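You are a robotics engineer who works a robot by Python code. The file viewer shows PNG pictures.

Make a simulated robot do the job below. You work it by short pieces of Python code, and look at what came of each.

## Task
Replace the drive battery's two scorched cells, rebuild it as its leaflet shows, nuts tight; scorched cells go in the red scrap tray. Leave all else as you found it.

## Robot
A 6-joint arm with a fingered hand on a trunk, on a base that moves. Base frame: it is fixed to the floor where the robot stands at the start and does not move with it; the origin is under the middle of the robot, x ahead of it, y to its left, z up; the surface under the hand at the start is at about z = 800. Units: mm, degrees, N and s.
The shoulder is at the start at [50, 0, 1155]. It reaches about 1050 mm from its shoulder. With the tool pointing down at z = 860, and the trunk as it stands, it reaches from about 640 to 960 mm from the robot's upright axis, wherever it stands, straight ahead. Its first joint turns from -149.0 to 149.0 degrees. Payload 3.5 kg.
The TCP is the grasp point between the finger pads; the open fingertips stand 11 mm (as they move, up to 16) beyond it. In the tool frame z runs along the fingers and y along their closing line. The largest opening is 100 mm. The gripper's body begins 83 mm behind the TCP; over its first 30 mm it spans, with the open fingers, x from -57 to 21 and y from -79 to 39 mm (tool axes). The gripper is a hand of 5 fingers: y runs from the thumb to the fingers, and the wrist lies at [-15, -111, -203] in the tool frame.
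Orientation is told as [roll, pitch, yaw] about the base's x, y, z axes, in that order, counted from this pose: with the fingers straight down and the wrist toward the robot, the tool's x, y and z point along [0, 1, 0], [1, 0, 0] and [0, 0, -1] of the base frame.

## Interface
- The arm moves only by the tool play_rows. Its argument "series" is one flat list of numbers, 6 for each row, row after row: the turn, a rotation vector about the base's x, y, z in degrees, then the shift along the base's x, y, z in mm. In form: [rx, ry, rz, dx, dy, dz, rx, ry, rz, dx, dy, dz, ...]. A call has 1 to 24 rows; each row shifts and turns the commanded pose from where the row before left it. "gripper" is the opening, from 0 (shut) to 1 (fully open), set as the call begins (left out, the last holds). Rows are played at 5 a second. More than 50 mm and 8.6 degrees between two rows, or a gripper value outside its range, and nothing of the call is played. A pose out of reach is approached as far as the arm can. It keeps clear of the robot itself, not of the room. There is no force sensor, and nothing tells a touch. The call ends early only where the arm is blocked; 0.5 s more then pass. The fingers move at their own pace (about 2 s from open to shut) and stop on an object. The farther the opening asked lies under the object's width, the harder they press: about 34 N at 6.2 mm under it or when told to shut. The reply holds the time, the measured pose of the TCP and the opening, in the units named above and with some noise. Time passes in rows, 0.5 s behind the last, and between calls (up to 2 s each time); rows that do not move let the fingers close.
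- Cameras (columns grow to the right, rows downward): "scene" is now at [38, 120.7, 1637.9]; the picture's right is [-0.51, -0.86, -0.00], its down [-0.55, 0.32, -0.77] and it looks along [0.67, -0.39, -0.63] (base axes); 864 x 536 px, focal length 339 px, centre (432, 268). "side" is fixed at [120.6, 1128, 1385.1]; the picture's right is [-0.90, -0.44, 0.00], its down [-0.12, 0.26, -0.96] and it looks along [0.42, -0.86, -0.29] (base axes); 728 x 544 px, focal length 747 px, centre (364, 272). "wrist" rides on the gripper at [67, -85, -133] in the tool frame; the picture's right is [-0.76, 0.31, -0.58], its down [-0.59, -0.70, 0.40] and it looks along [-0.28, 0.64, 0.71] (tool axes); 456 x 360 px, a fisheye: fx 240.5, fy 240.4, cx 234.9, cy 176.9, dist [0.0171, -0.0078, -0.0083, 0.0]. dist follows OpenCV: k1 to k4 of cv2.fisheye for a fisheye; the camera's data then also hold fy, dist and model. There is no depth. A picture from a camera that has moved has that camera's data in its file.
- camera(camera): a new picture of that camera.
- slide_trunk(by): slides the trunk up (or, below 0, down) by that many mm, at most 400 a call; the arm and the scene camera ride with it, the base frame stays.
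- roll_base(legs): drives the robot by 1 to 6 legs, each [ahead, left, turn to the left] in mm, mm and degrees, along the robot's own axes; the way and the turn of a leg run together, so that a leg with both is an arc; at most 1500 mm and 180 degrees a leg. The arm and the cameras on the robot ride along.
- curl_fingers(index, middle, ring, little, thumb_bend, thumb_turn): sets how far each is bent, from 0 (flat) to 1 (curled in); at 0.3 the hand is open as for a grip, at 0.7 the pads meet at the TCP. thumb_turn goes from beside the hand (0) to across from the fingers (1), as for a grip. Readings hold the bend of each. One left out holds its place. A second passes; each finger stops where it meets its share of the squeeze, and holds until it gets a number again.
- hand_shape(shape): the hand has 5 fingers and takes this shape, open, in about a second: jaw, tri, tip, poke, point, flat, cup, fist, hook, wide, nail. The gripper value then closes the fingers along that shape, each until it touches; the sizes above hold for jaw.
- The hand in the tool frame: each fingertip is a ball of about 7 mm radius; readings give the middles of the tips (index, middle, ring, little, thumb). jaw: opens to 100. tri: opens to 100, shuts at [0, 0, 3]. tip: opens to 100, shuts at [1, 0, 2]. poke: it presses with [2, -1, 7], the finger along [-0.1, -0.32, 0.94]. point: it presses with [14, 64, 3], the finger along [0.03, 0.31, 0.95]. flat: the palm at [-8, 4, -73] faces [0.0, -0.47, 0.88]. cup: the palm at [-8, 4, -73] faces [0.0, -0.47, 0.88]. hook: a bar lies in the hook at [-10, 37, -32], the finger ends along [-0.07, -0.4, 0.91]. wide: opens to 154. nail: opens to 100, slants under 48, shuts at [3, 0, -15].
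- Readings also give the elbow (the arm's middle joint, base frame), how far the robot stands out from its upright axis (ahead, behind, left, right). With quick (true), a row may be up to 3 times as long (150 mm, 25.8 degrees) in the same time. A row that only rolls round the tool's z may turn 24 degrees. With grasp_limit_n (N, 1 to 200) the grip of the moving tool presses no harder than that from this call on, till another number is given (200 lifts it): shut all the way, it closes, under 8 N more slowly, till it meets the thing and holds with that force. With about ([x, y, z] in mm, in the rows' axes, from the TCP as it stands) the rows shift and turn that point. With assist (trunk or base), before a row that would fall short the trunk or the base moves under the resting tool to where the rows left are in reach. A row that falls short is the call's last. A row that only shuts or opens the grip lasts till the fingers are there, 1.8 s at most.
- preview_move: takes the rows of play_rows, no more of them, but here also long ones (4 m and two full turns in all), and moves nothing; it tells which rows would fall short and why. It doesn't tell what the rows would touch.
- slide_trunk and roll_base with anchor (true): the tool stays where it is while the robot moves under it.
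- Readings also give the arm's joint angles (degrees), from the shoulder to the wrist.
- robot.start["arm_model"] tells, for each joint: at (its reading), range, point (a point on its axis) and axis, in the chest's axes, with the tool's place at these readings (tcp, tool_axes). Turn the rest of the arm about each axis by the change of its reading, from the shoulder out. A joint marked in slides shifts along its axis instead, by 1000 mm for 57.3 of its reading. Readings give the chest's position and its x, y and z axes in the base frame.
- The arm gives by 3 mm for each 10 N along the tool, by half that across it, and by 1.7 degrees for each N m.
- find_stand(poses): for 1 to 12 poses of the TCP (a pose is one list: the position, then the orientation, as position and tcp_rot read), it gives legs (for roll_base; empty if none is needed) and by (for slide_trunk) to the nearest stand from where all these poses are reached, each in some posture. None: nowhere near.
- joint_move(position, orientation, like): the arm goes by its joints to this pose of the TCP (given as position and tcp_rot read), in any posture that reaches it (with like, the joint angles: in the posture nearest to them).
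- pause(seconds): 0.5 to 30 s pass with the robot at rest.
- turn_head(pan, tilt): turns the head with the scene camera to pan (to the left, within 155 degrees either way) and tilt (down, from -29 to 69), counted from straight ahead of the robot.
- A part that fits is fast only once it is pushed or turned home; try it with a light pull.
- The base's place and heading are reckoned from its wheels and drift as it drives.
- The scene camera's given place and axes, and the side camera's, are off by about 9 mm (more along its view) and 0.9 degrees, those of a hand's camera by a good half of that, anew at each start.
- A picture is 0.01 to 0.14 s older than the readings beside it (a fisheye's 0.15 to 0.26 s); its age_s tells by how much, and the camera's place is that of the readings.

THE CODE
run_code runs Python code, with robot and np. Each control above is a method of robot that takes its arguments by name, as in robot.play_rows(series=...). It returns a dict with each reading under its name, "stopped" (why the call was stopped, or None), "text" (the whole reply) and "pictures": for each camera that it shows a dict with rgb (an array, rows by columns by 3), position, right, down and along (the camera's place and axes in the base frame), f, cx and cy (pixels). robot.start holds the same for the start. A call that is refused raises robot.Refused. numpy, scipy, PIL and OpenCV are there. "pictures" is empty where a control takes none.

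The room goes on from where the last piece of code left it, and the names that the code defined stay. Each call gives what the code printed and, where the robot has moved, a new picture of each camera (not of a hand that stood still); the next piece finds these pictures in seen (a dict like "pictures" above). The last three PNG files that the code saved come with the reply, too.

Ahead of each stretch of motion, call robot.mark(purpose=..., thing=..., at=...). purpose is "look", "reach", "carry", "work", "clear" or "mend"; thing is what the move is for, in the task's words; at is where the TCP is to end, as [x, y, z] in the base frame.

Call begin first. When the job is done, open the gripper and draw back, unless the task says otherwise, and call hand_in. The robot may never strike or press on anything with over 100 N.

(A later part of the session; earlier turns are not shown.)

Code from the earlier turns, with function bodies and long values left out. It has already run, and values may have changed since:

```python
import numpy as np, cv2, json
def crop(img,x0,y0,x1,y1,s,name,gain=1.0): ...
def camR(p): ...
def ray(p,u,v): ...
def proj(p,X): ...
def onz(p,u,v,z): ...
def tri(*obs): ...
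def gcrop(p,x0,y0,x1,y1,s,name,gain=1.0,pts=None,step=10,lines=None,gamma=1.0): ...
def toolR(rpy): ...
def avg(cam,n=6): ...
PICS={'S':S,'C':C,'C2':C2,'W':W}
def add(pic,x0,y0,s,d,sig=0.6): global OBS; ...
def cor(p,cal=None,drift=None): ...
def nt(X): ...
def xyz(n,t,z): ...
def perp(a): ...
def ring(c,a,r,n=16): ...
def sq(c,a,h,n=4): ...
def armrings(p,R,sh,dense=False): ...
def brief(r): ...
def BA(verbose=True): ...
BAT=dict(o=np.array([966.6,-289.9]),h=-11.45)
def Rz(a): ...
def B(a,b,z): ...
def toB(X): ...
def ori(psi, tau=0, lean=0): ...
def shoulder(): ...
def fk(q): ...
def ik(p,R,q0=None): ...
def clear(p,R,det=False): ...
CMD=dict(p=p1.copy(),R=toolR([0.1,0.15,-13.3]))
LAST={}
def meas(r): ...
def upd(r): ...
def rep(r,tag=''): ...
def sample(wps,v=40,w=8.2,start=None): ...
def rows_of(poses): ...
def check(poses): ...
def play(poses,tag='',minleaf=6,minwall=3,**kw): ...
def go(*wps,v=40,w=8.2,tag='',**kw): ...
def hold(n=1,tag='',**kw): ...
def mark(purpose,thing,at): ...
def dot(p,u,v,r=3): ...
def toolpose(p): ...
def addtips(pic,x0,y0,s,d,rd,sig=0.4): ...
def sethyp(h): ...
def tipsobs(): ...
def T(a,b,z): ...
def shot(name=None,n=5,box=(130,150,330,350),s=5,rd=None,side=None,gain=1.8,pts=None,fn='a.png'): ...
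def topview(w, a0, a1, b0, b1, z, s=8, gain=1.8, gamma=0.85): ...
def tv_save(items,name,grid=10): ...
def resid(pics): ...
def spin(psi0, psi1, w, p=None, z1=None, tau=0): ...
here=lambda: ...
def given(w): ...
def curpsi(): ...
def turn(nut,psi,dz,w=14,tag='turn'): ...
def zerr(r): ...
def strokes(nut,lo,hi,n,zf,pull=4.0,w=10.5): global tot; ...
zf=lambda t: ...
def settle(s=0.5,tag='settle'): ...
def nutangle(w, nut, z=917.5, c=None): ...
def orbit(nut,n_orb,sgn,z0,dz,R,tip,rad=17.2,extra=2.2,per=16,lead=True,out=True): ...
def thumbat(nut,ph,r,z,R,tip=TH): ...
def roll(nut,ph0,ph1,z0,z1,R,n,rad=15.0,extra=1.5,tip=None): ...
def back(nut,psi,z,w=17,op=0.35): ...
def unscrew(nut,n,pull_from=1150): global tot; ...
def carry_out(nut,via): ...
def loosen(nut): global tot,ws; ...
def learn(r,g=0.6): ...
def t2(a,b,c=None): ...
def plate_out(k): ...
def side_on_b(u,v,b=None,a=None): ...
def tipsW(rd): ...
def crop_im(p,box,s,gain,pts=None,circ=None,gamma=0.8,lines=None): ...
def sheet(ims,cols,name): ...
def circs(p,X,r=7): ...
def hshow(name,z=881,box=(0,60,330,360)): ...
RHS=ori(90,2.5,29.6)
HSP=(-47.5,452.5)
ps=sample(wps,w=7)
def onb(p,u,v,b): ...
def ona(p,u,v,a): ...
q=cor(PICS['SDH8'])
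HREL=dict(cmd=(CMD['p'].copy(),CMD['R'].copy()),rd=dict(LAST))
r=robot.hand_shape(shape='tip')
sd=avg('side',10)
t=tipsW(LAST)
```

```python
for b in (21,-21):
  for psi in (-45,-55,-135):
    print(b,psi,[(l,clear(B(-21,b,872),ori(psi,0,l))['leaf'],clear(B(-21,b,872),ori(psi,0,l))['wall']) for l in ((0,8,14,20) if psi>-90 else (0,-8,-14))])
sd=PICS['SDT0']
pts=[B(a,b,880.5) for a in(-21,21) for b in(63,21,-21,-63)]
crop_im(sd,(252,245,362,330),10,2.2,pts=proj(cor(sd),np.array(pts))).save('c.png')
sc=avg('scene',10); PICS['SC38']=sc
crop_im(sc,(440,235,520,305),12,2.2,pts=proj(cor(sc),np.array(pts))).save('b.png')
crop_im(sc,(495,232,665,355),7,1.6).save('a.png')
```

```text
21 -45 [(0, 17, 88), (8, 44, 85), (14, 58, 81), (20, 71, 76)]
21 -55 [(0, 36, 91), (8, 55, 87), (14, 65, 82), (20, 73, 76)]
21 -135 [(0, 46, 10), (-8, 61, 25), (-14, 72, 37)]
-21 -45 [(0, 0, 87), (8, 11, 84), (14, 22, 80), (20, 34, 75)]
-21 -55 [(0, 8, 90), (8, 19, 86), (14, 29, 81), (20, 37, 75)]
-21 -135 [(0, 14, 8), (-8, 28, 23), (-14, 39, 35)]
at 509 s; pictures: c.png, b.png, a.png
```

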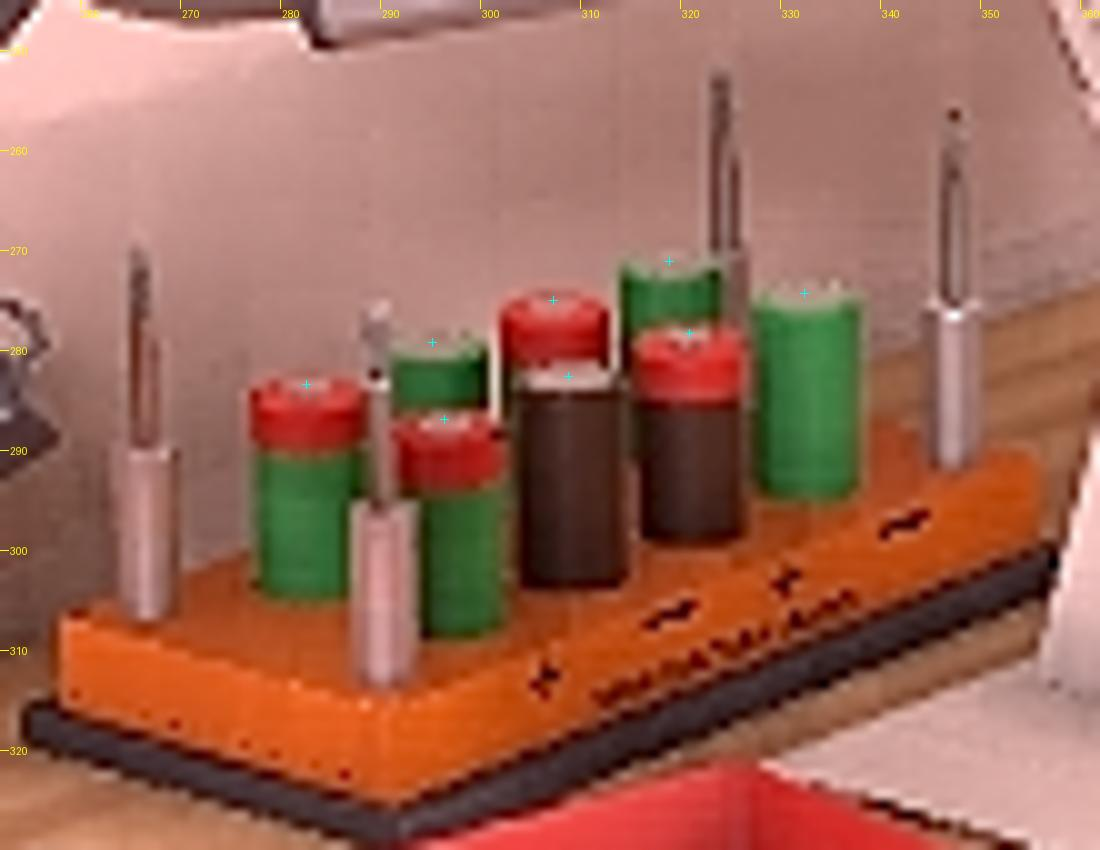

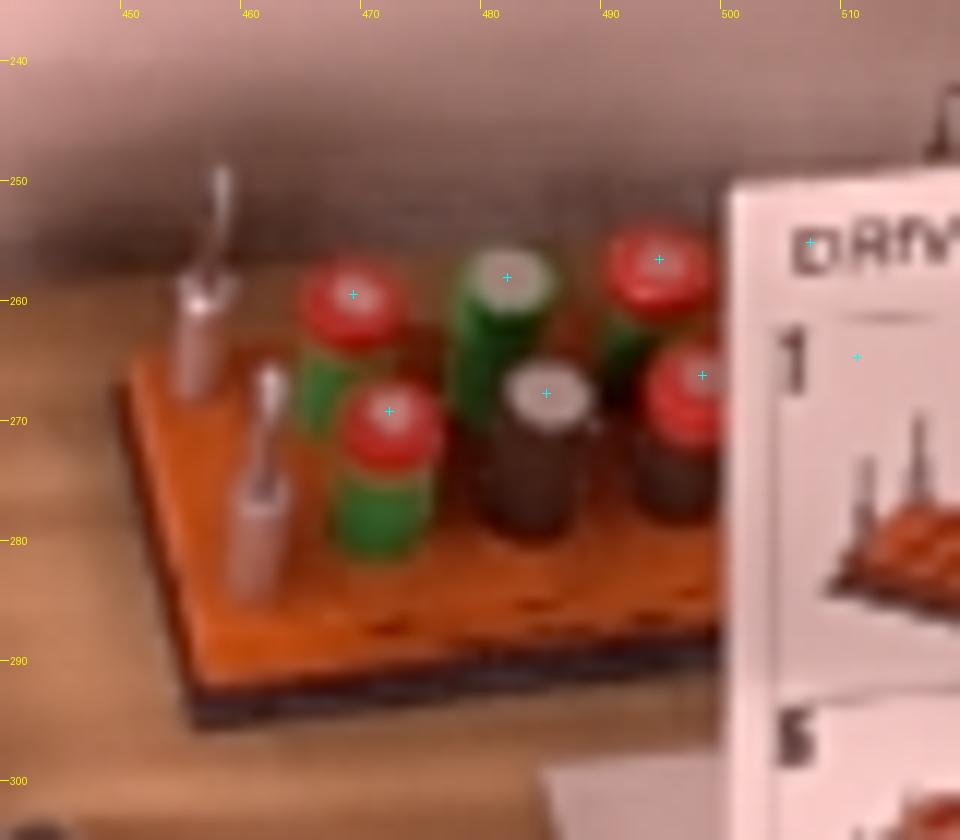

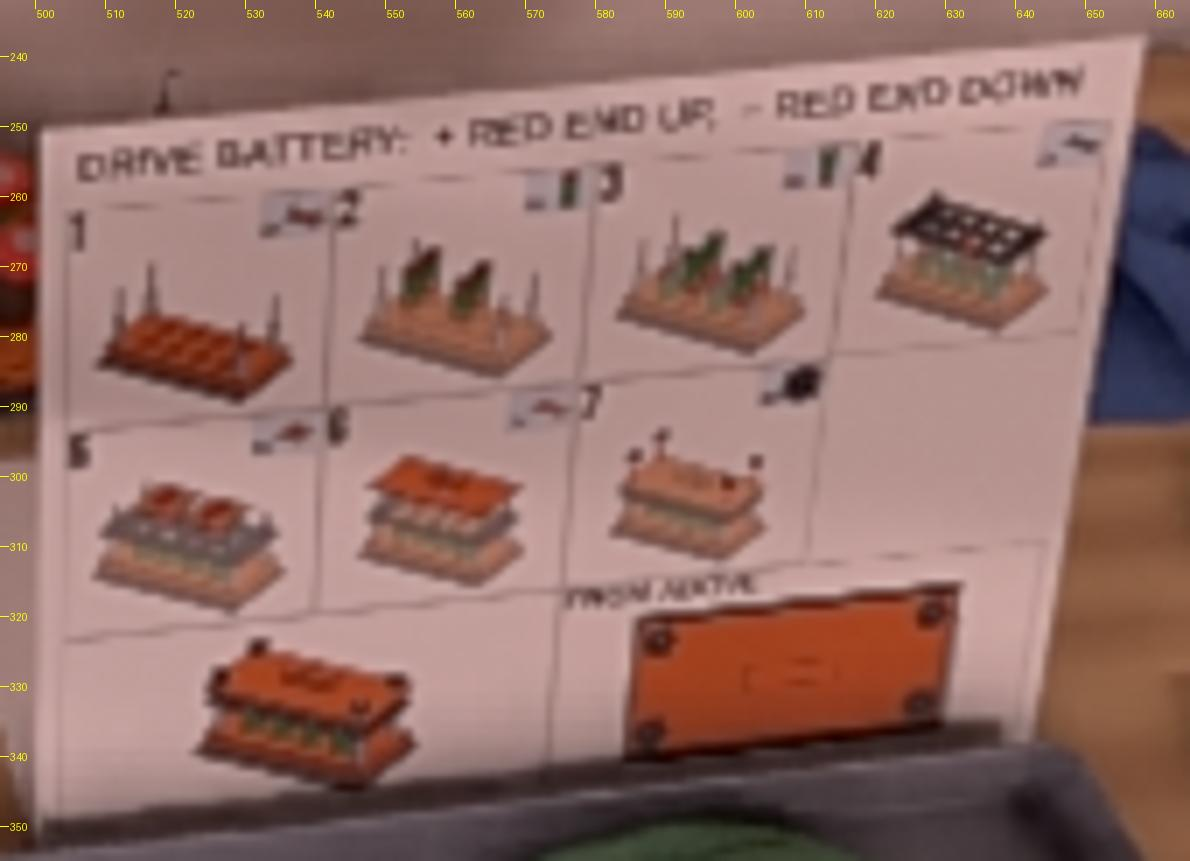

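```python
RC=ori(-48,0,14)
learn(LAST,1.0)
mark('reach','scorched cell',B(-21,21,873))
wps=[(B(-42,350,915),ori(45,1,22)),(B(-28,190,945),ori(-18,0,17)),(B(-21,70,945),ori(-45,0,14)),(B(-21,24,925),RC,25),(B(-21,21,900),RC,16)]
ps=sample(wps,v=42); print(check(ps))
r=play(ps,'to cell',gripper=0.38,grasp_limit_n=10)
r=settle(); print(r['fingertips'],r['bend'])
def cshow(name,a0,a1,b0,b1,z,s=8,sbox=None,wbox=(90,110,330,350)):
    w=shot(name,box=None); sd=avg('side',10); PICS['SD'+name]=sd
    t=tipsW(LAST)[[0,4]]; print('tips',[toB(x).round(1) for x in t])
    crop_im(w,wbox,1100/(wbox[2]-wbox[0]),1.8,circ=circs(w,t),gamma=0.85).save('a.png')
    c=proj(cor(sd),t.mean(0)); x,y=int(c[0]),int(c[1])
    sb=sbox or (x-45,y-35,x+45,y+50)
    crop_im(sd,sb,1050/(sb[2]-sb[0]),2.2,circ=circs(sd,t)).save('c.png')
    tv_save([(w,a0,a1,b0,b1,z,s)],'b.png')
    return w,sd
w,sd=cshow('K0',-60,50,-50,90,880.5,7)
```

```text
{'n': 21, 'leaf': 53, 'wall': 81, 'table': 104, 'ext': (5.0, 8.8), 'q4': 39, 'q5': (-71, -37), 'q6': 82}
to cell t 513.4 B [-22.   21.6 900.3] err [-1.   0.6  0.3] rot [-0.3  0.1  0. ] open 38.3 chest 1215.0 
settle t 513.9 B [-21.9  21.8 900.7] err [-0.9  0.8  0.7] rot [-0.5 -0.   0.1] open 38.3 chest 1215.0 
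[[-0.1, 25.1, 4.7], [-9.3, -11.2, -32.0], [-23.5, -17.7, -40.6], [-34.1, -15.3, -47.7], [-0.1, -26.8, 3.8]] [0.54, 0.91, 0.94, 0.95, 0.54, 1.0]
tips [array([ -6. ,   2.3, 896.3]), array([-40.6,  41. , 896.9])]
at 514 s; pictures: scene, wrist, side, a.png, c.png, b.png
```

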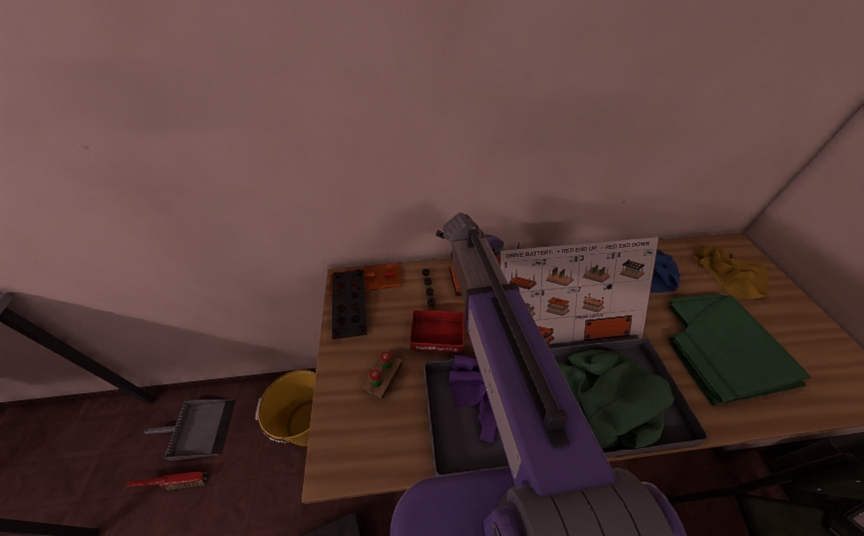

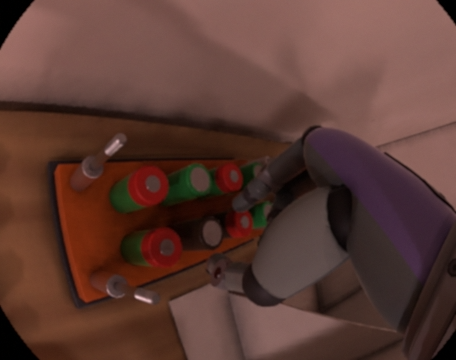

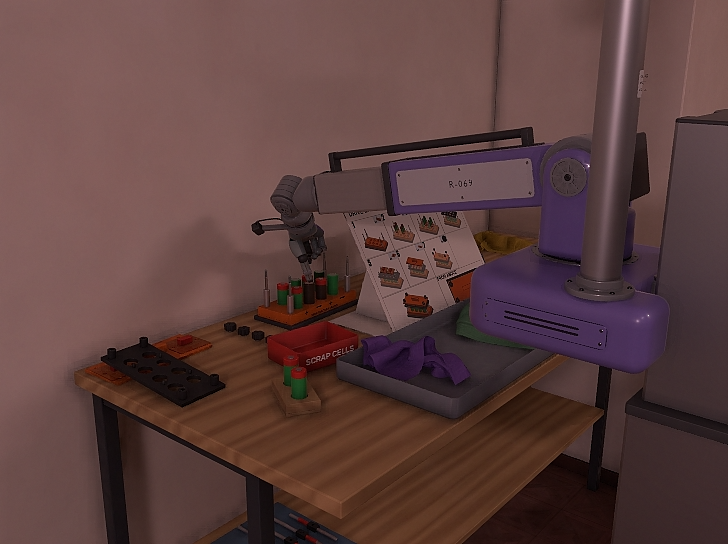

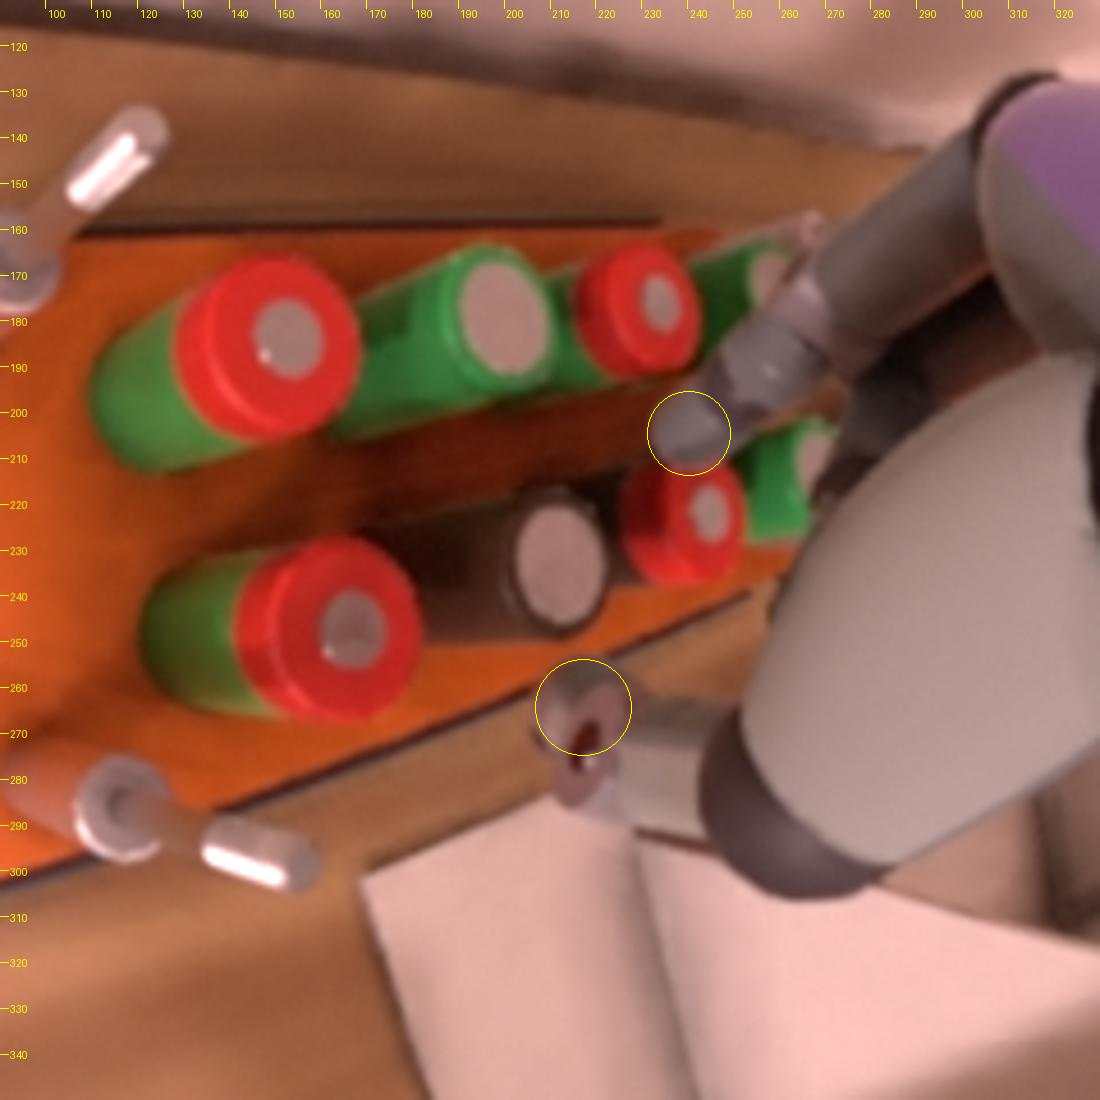

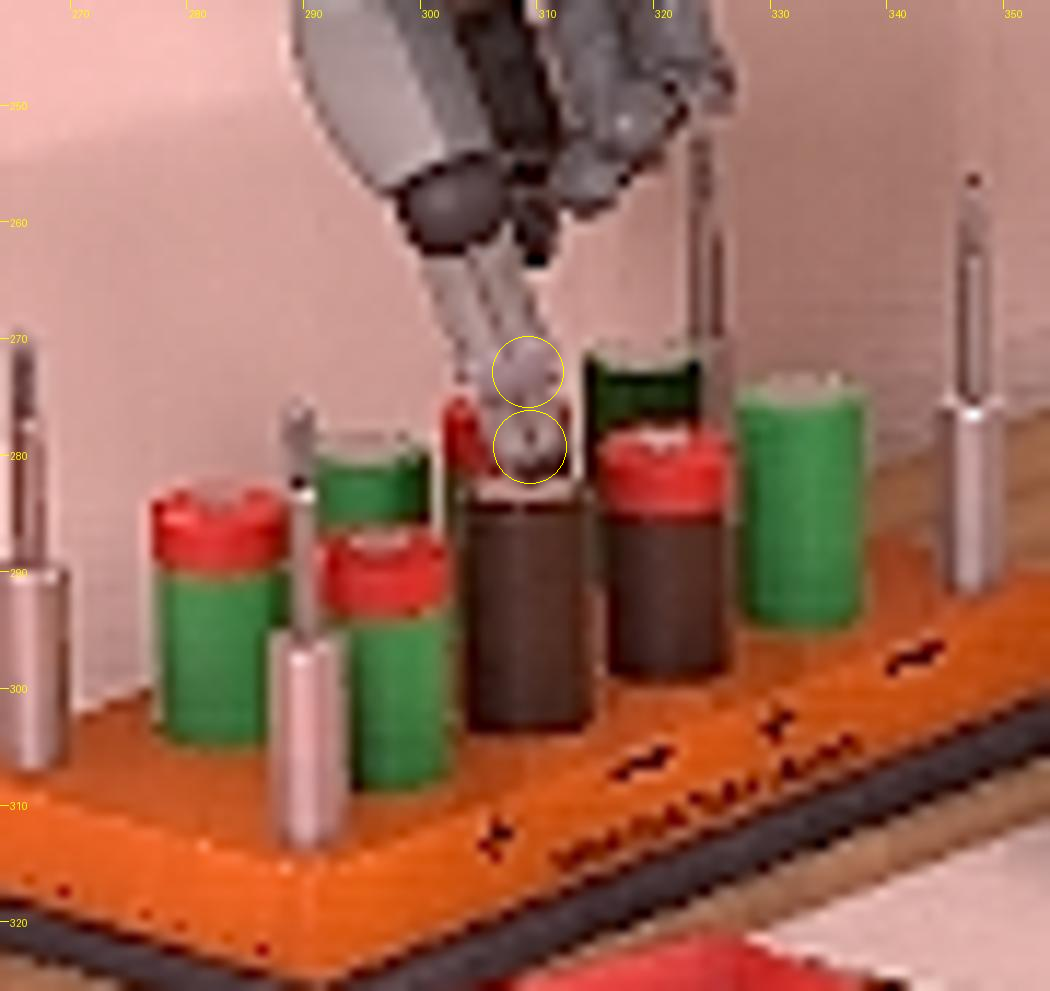

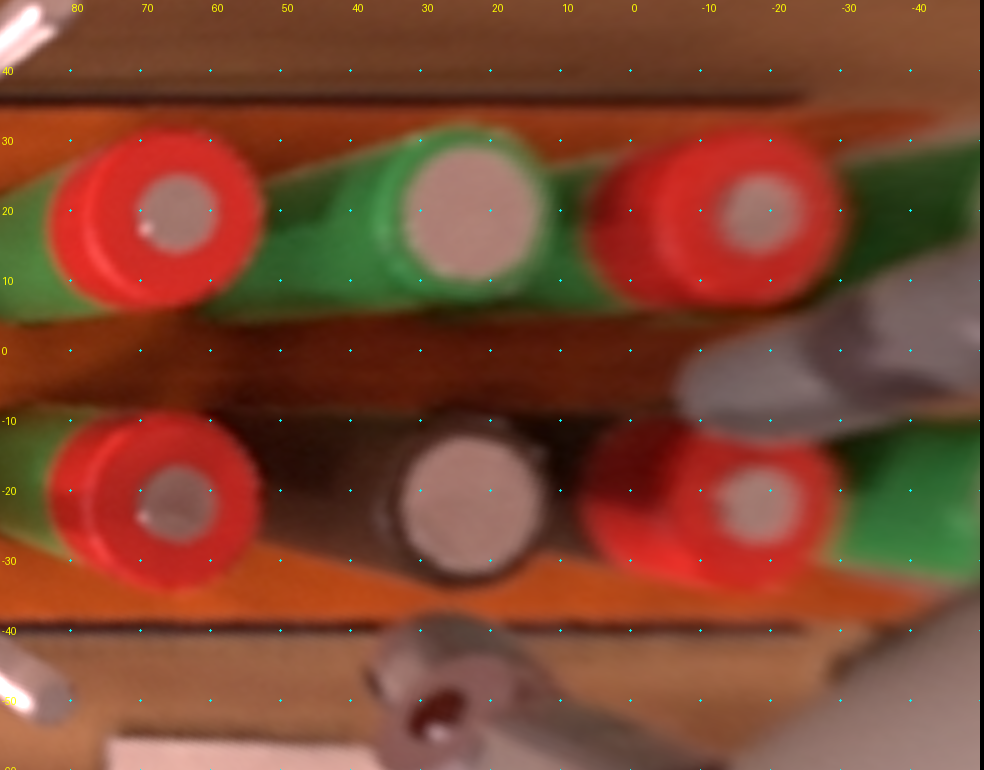

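```python
r=go((B(-19.8,20.4,873.2),RC),v=10,tag='down')
r=hold(4,tag='pinch',gripper=0.15,grasp_limit_n=10); print(r['fingertips'])
w=shot('K1',box=None); PICS['SDK1']=avg('side',6)
mark('carry','scorched cell',B(-190,235,862))
r=go((B(-19.8,20.4,886),RC),v=5,tag='lift'); r=settle(); print(r['fingertips'])
w,sd=cshow('K2',-60,50,-50,90,891,7)
```

```text
down t 515.1 B [-18.9  20.2 873.8] err [ 0.9 -0.2  0.6] rot [-0.5 -0.   0.1] open 38.3 chest 1215.0 
pinch t 517.0 B [-19.   20.2 873.9] err [ 0.8 -0.2  0.7] rot [-0.5 -0.   0.1] open 26.5 chest 1215.0 
[[1.2, 17.7, 2.6], [-7.7, -16.0, -45.3], [-22.1, -19.8, -51.4], [-31.6, -17.8, -60.7], [-0.3, -17.2, 2.2]]
lift t 518.3 B [-19.9  20.4 886.1] err [-0.1 -0.   0.1] rot [-0.5 -0.   0.1] open 26.5 chest 1215.0 
settle t 518.8 B [-19.8  20.4 886.1] err [ 0.  -0.   0.1] rot [-0.5 -0.   0.1] open 26.5 chest 1215.0 
[[1.2, 17.7, 2.6], [-7.8, -16.1, -48.8], [-22.9, -19.2, -54.5], [-31.2, -16.4, -61.7], [-0.3, -17.2, 2.2]]
tips [array([ -7.5,   7.6, 883.4]), array([-31.9,  32.6, 883.9])]
at 519 s; pictures: scene, wrist, side, a.png, c.png, b.png
```

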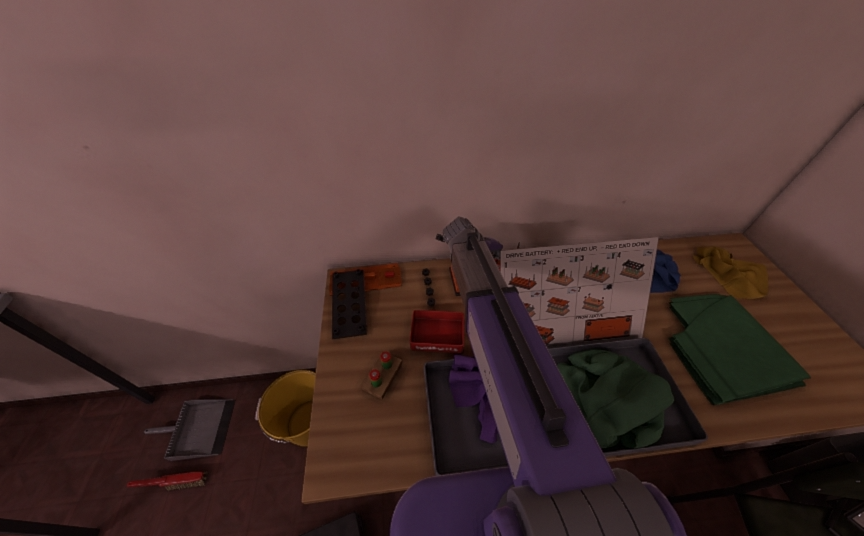

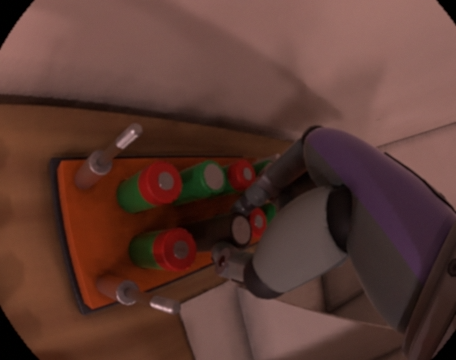

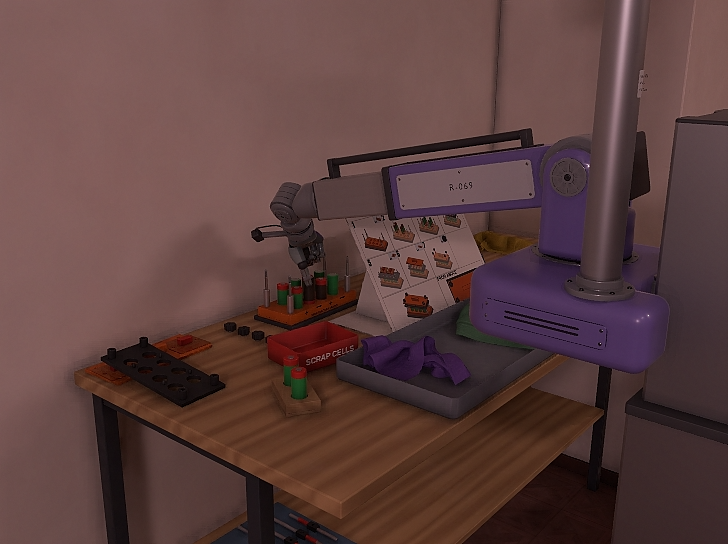

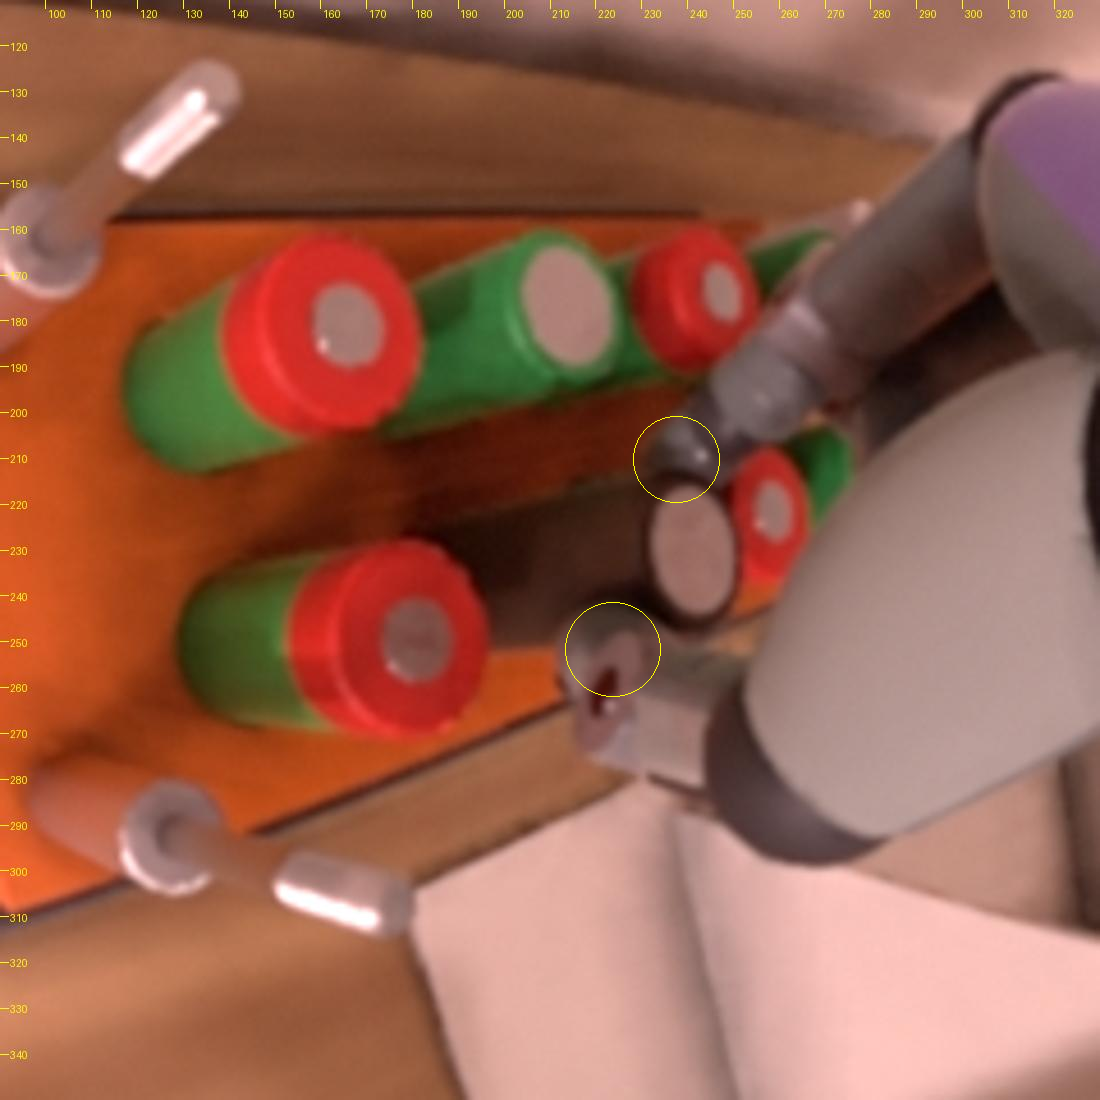

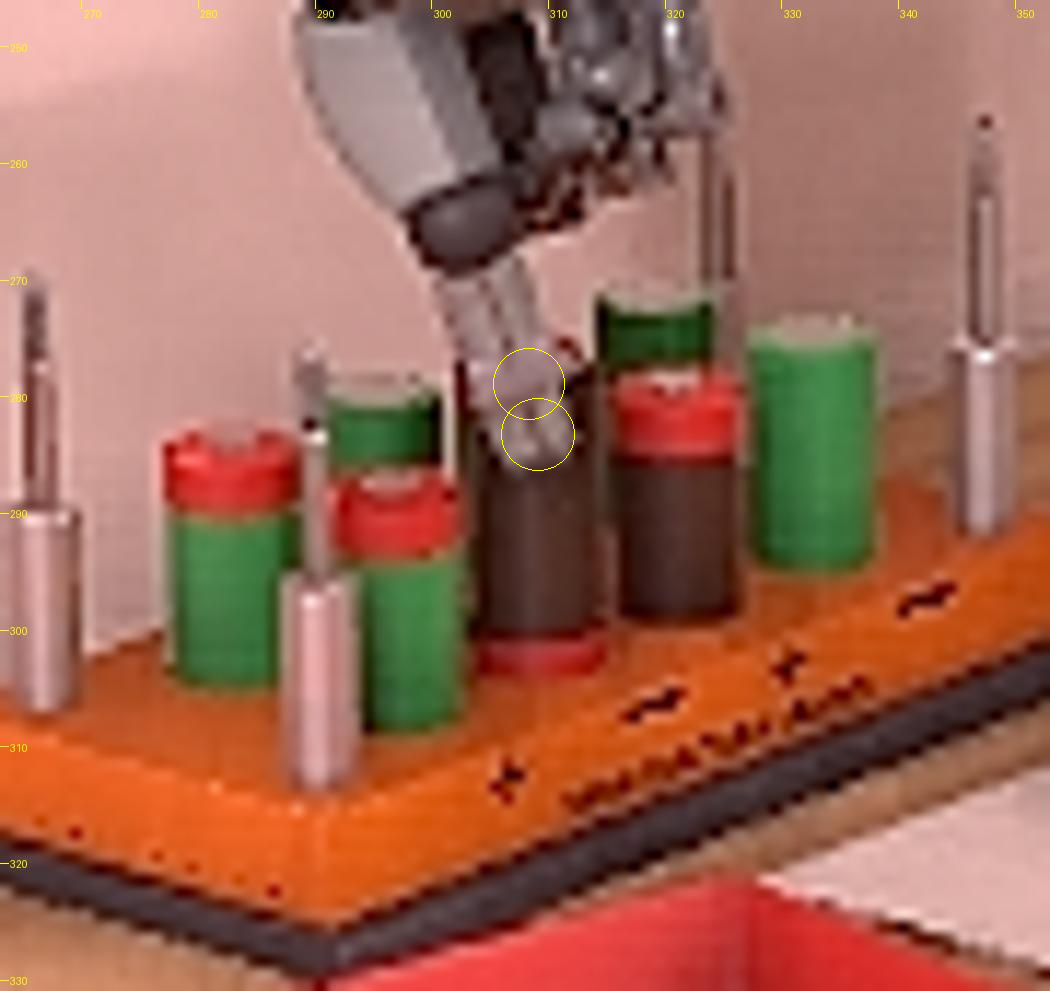

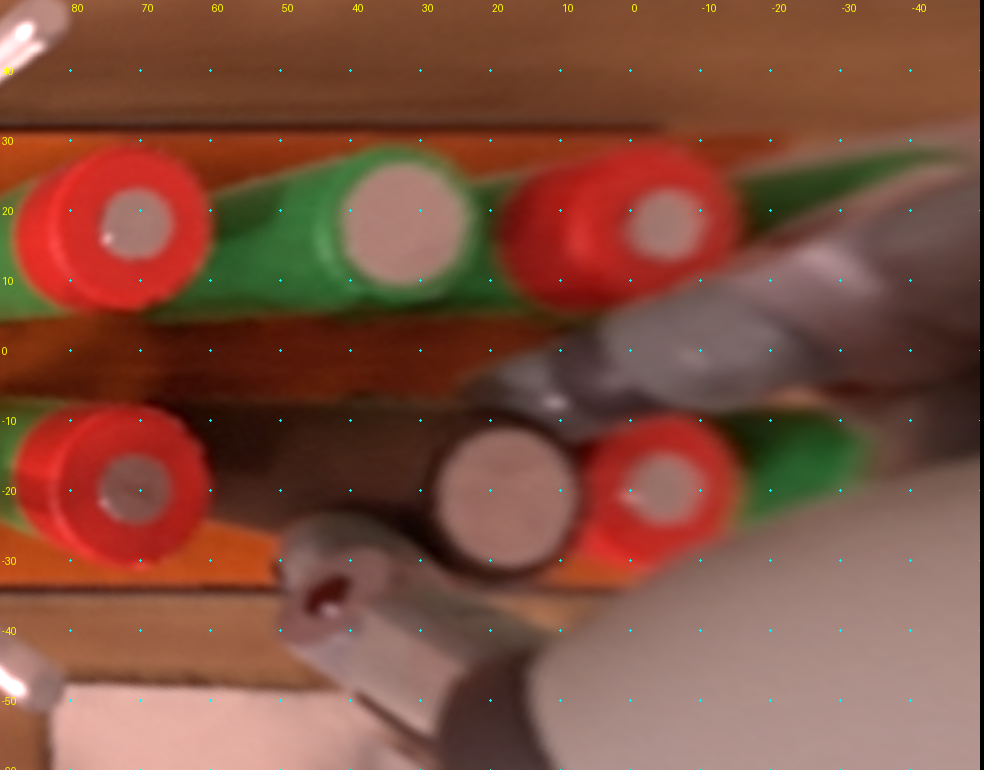

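```python
S1=(-177,226)
mark('carry','scorched cell',B(*S1,862.5))
wps=[(B(-20,20.6,900),RC,12),(B(-21,21,935),RC,22),(B(-34,32,952),RC,25),(B(-150,190,945),RC,40),(B(-174,222,915),RC,30),(B(*S1,880),RC,20),(B(*S1,867),RC,8)]
ps=sample(wps); print(check(ps))
r=play(ps,'to tray'); r=settle()
w,sd=cshow('K3',-260,-100,100,300,803,5)
```

```text
{'n': 15, 'leaf': 44, 'wall': 80, 'table': 88, 'ext': (2.3, 8.9), 'q4': 40, 'q5': (-81, -66), 'q6': 78}
to tray t 522.3 B [-176.8  227.4  866.4] err [ 0.2  1.4 -0.6] rot [-0.5 -0.   0.1] open 26.5 chest 1214.1 
settle t 522.8 B [-176.7  227.3  866.4] err [ 0.3  1.3 -0.6] rot [-0.5 -0.   0.1] open 26.5 chest 1214.1 
tips [array([-164.5,  214.5,  863.7]), array([-188.9,  239.5,  864.2])]
at 523 s; pictures: scene, wrist, side, a.png, c.png, b.png
```

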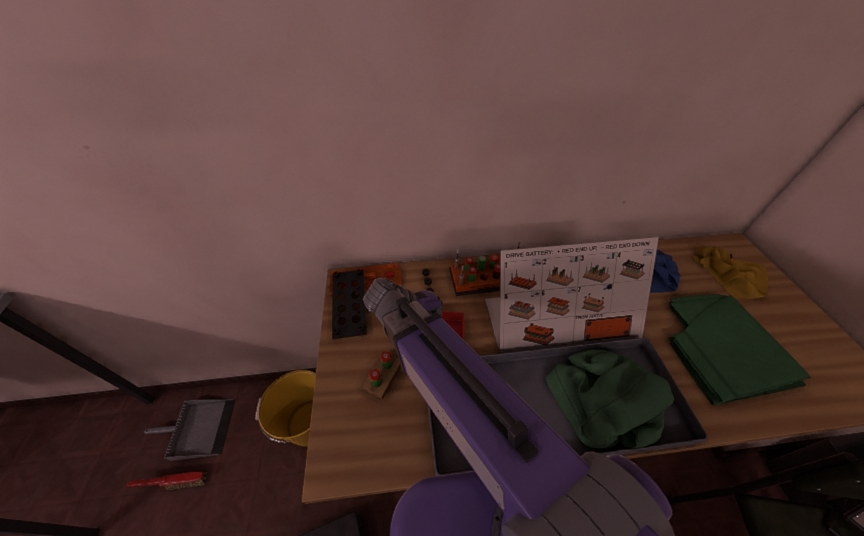

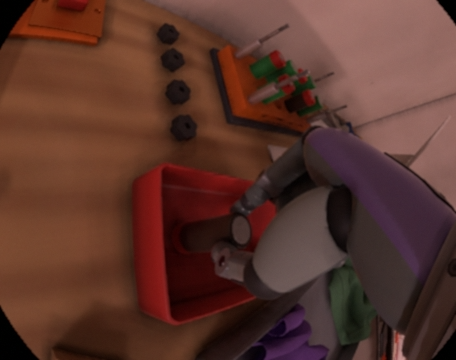

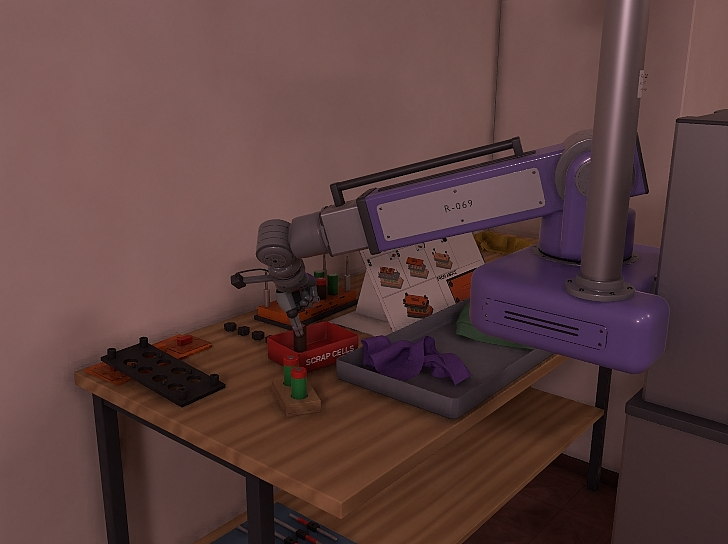

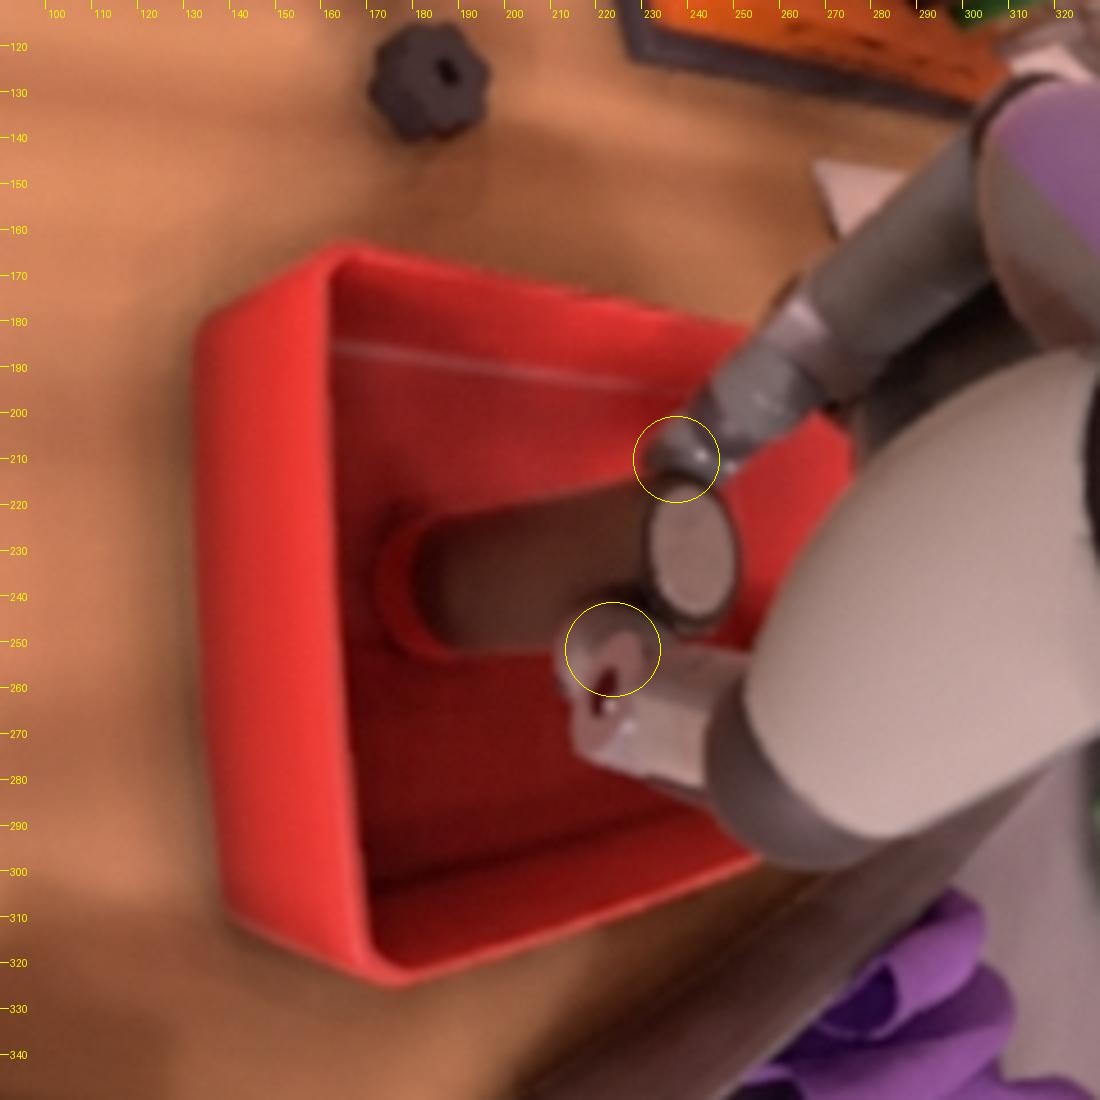

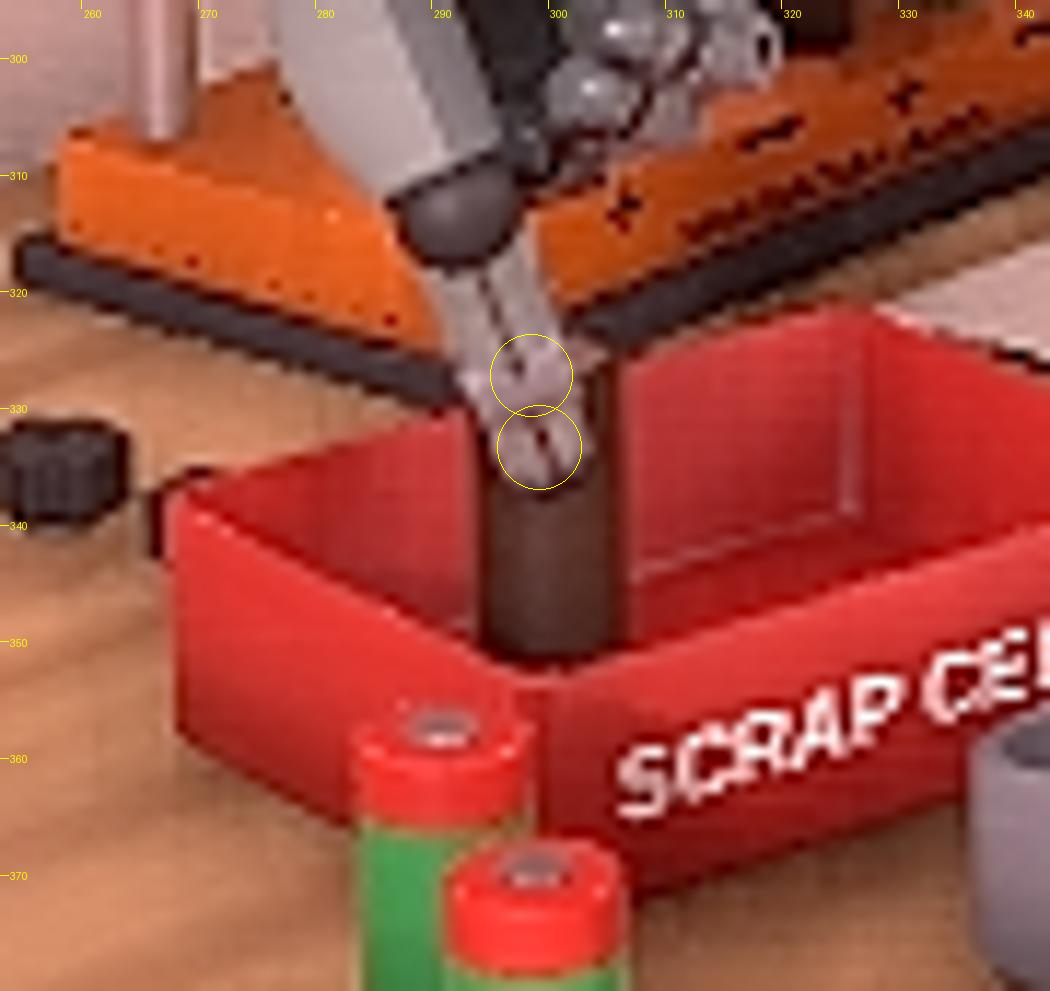

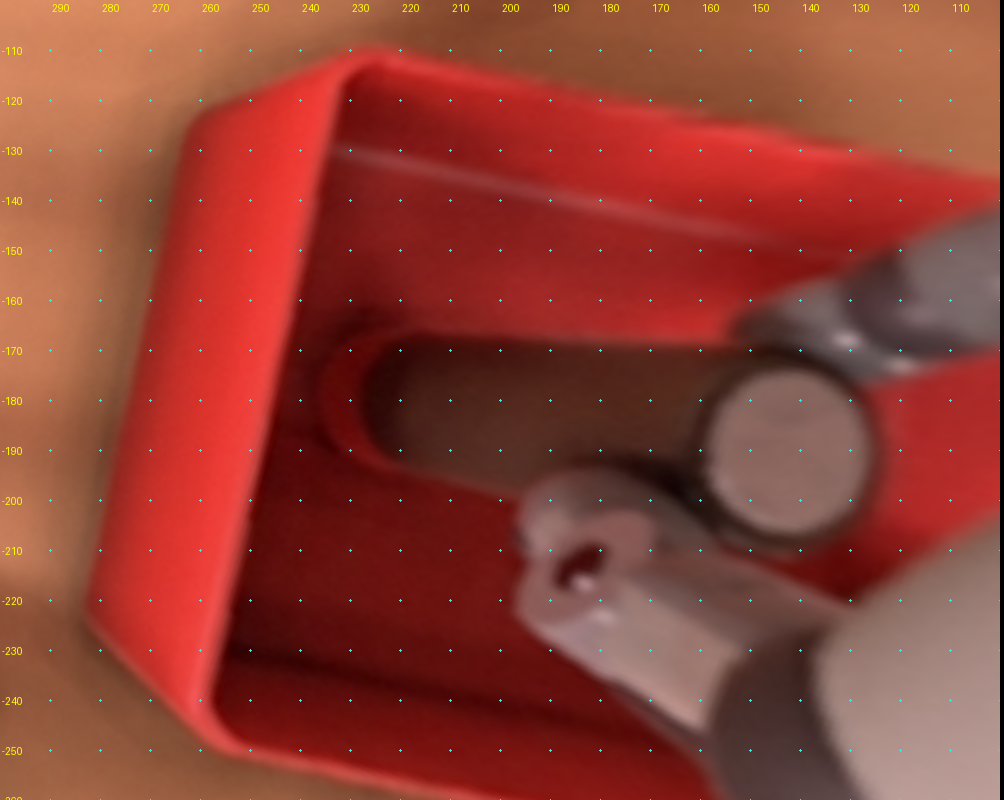

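```python
r=go((B(*S1,862.3),RC),v=2.5,tag='set')
mark('clear','scorched cell',B(*S1,900))
r=hold(2,tag='open',gripper=0.40)
mark('reach','scorched cell',B(-21,-21,873))
wps=[(B(-176,225,895),RC,20),(B(-140,175,935),RC,35),(B(-45,30,945),RC,42),(B(-21,-18,930),RC,30),(B(-19.8,-21.6,900),RC,16)]
ps=sample(wps); print(check(ps))
r=play(ps,'to cell'); r=settle()
w,sd=cshow('K4',-60,50,-90,50,879,7)
crop_im(sd,(250,250,370,385),8,2.2,circ=circs(sd,tipsW(LAST)[[0,4]])).save('c.png')
```

```text
set t 523.7 B [-178.1  226.3  862.6] err [-1.1  0.3  0.3] rot [-0.5 -0.   0.1] open 26.5 chest 1214.2 
open t 525.4 B [-178.1  226.2  862.2] err [-1.1  0.2 -0.1] rot [-0.5 -0.   0.1] open 42.8 chest 1214.1 
{'n': 13, 'leaf': 28, 'wall': 79, 'table': 93, 'ext': (2.6, 8.9), 'q4': 40, 'q5': (-79, -64), 'q6': 77}
to cell t 528.5 B [-20.5 -19.8 898. ] err [-0.7  1.8 -2. ] rot [-0.1  0.   0. ] open 43.3 chest 1214.9 
settle t 529.0 B [-20.5 -19.7 898.1] err [-0.7  1.9 -1.9] rot [-0.1  0.   0. ] open 43.3 chest 1214.9 
tips [array([ -3.6, -40.4, 895.4]), array([-40. ,   1.1, 896.2])]
at 529 s; pictures: scene, wrist, side, a.png, b.png, c.png
```

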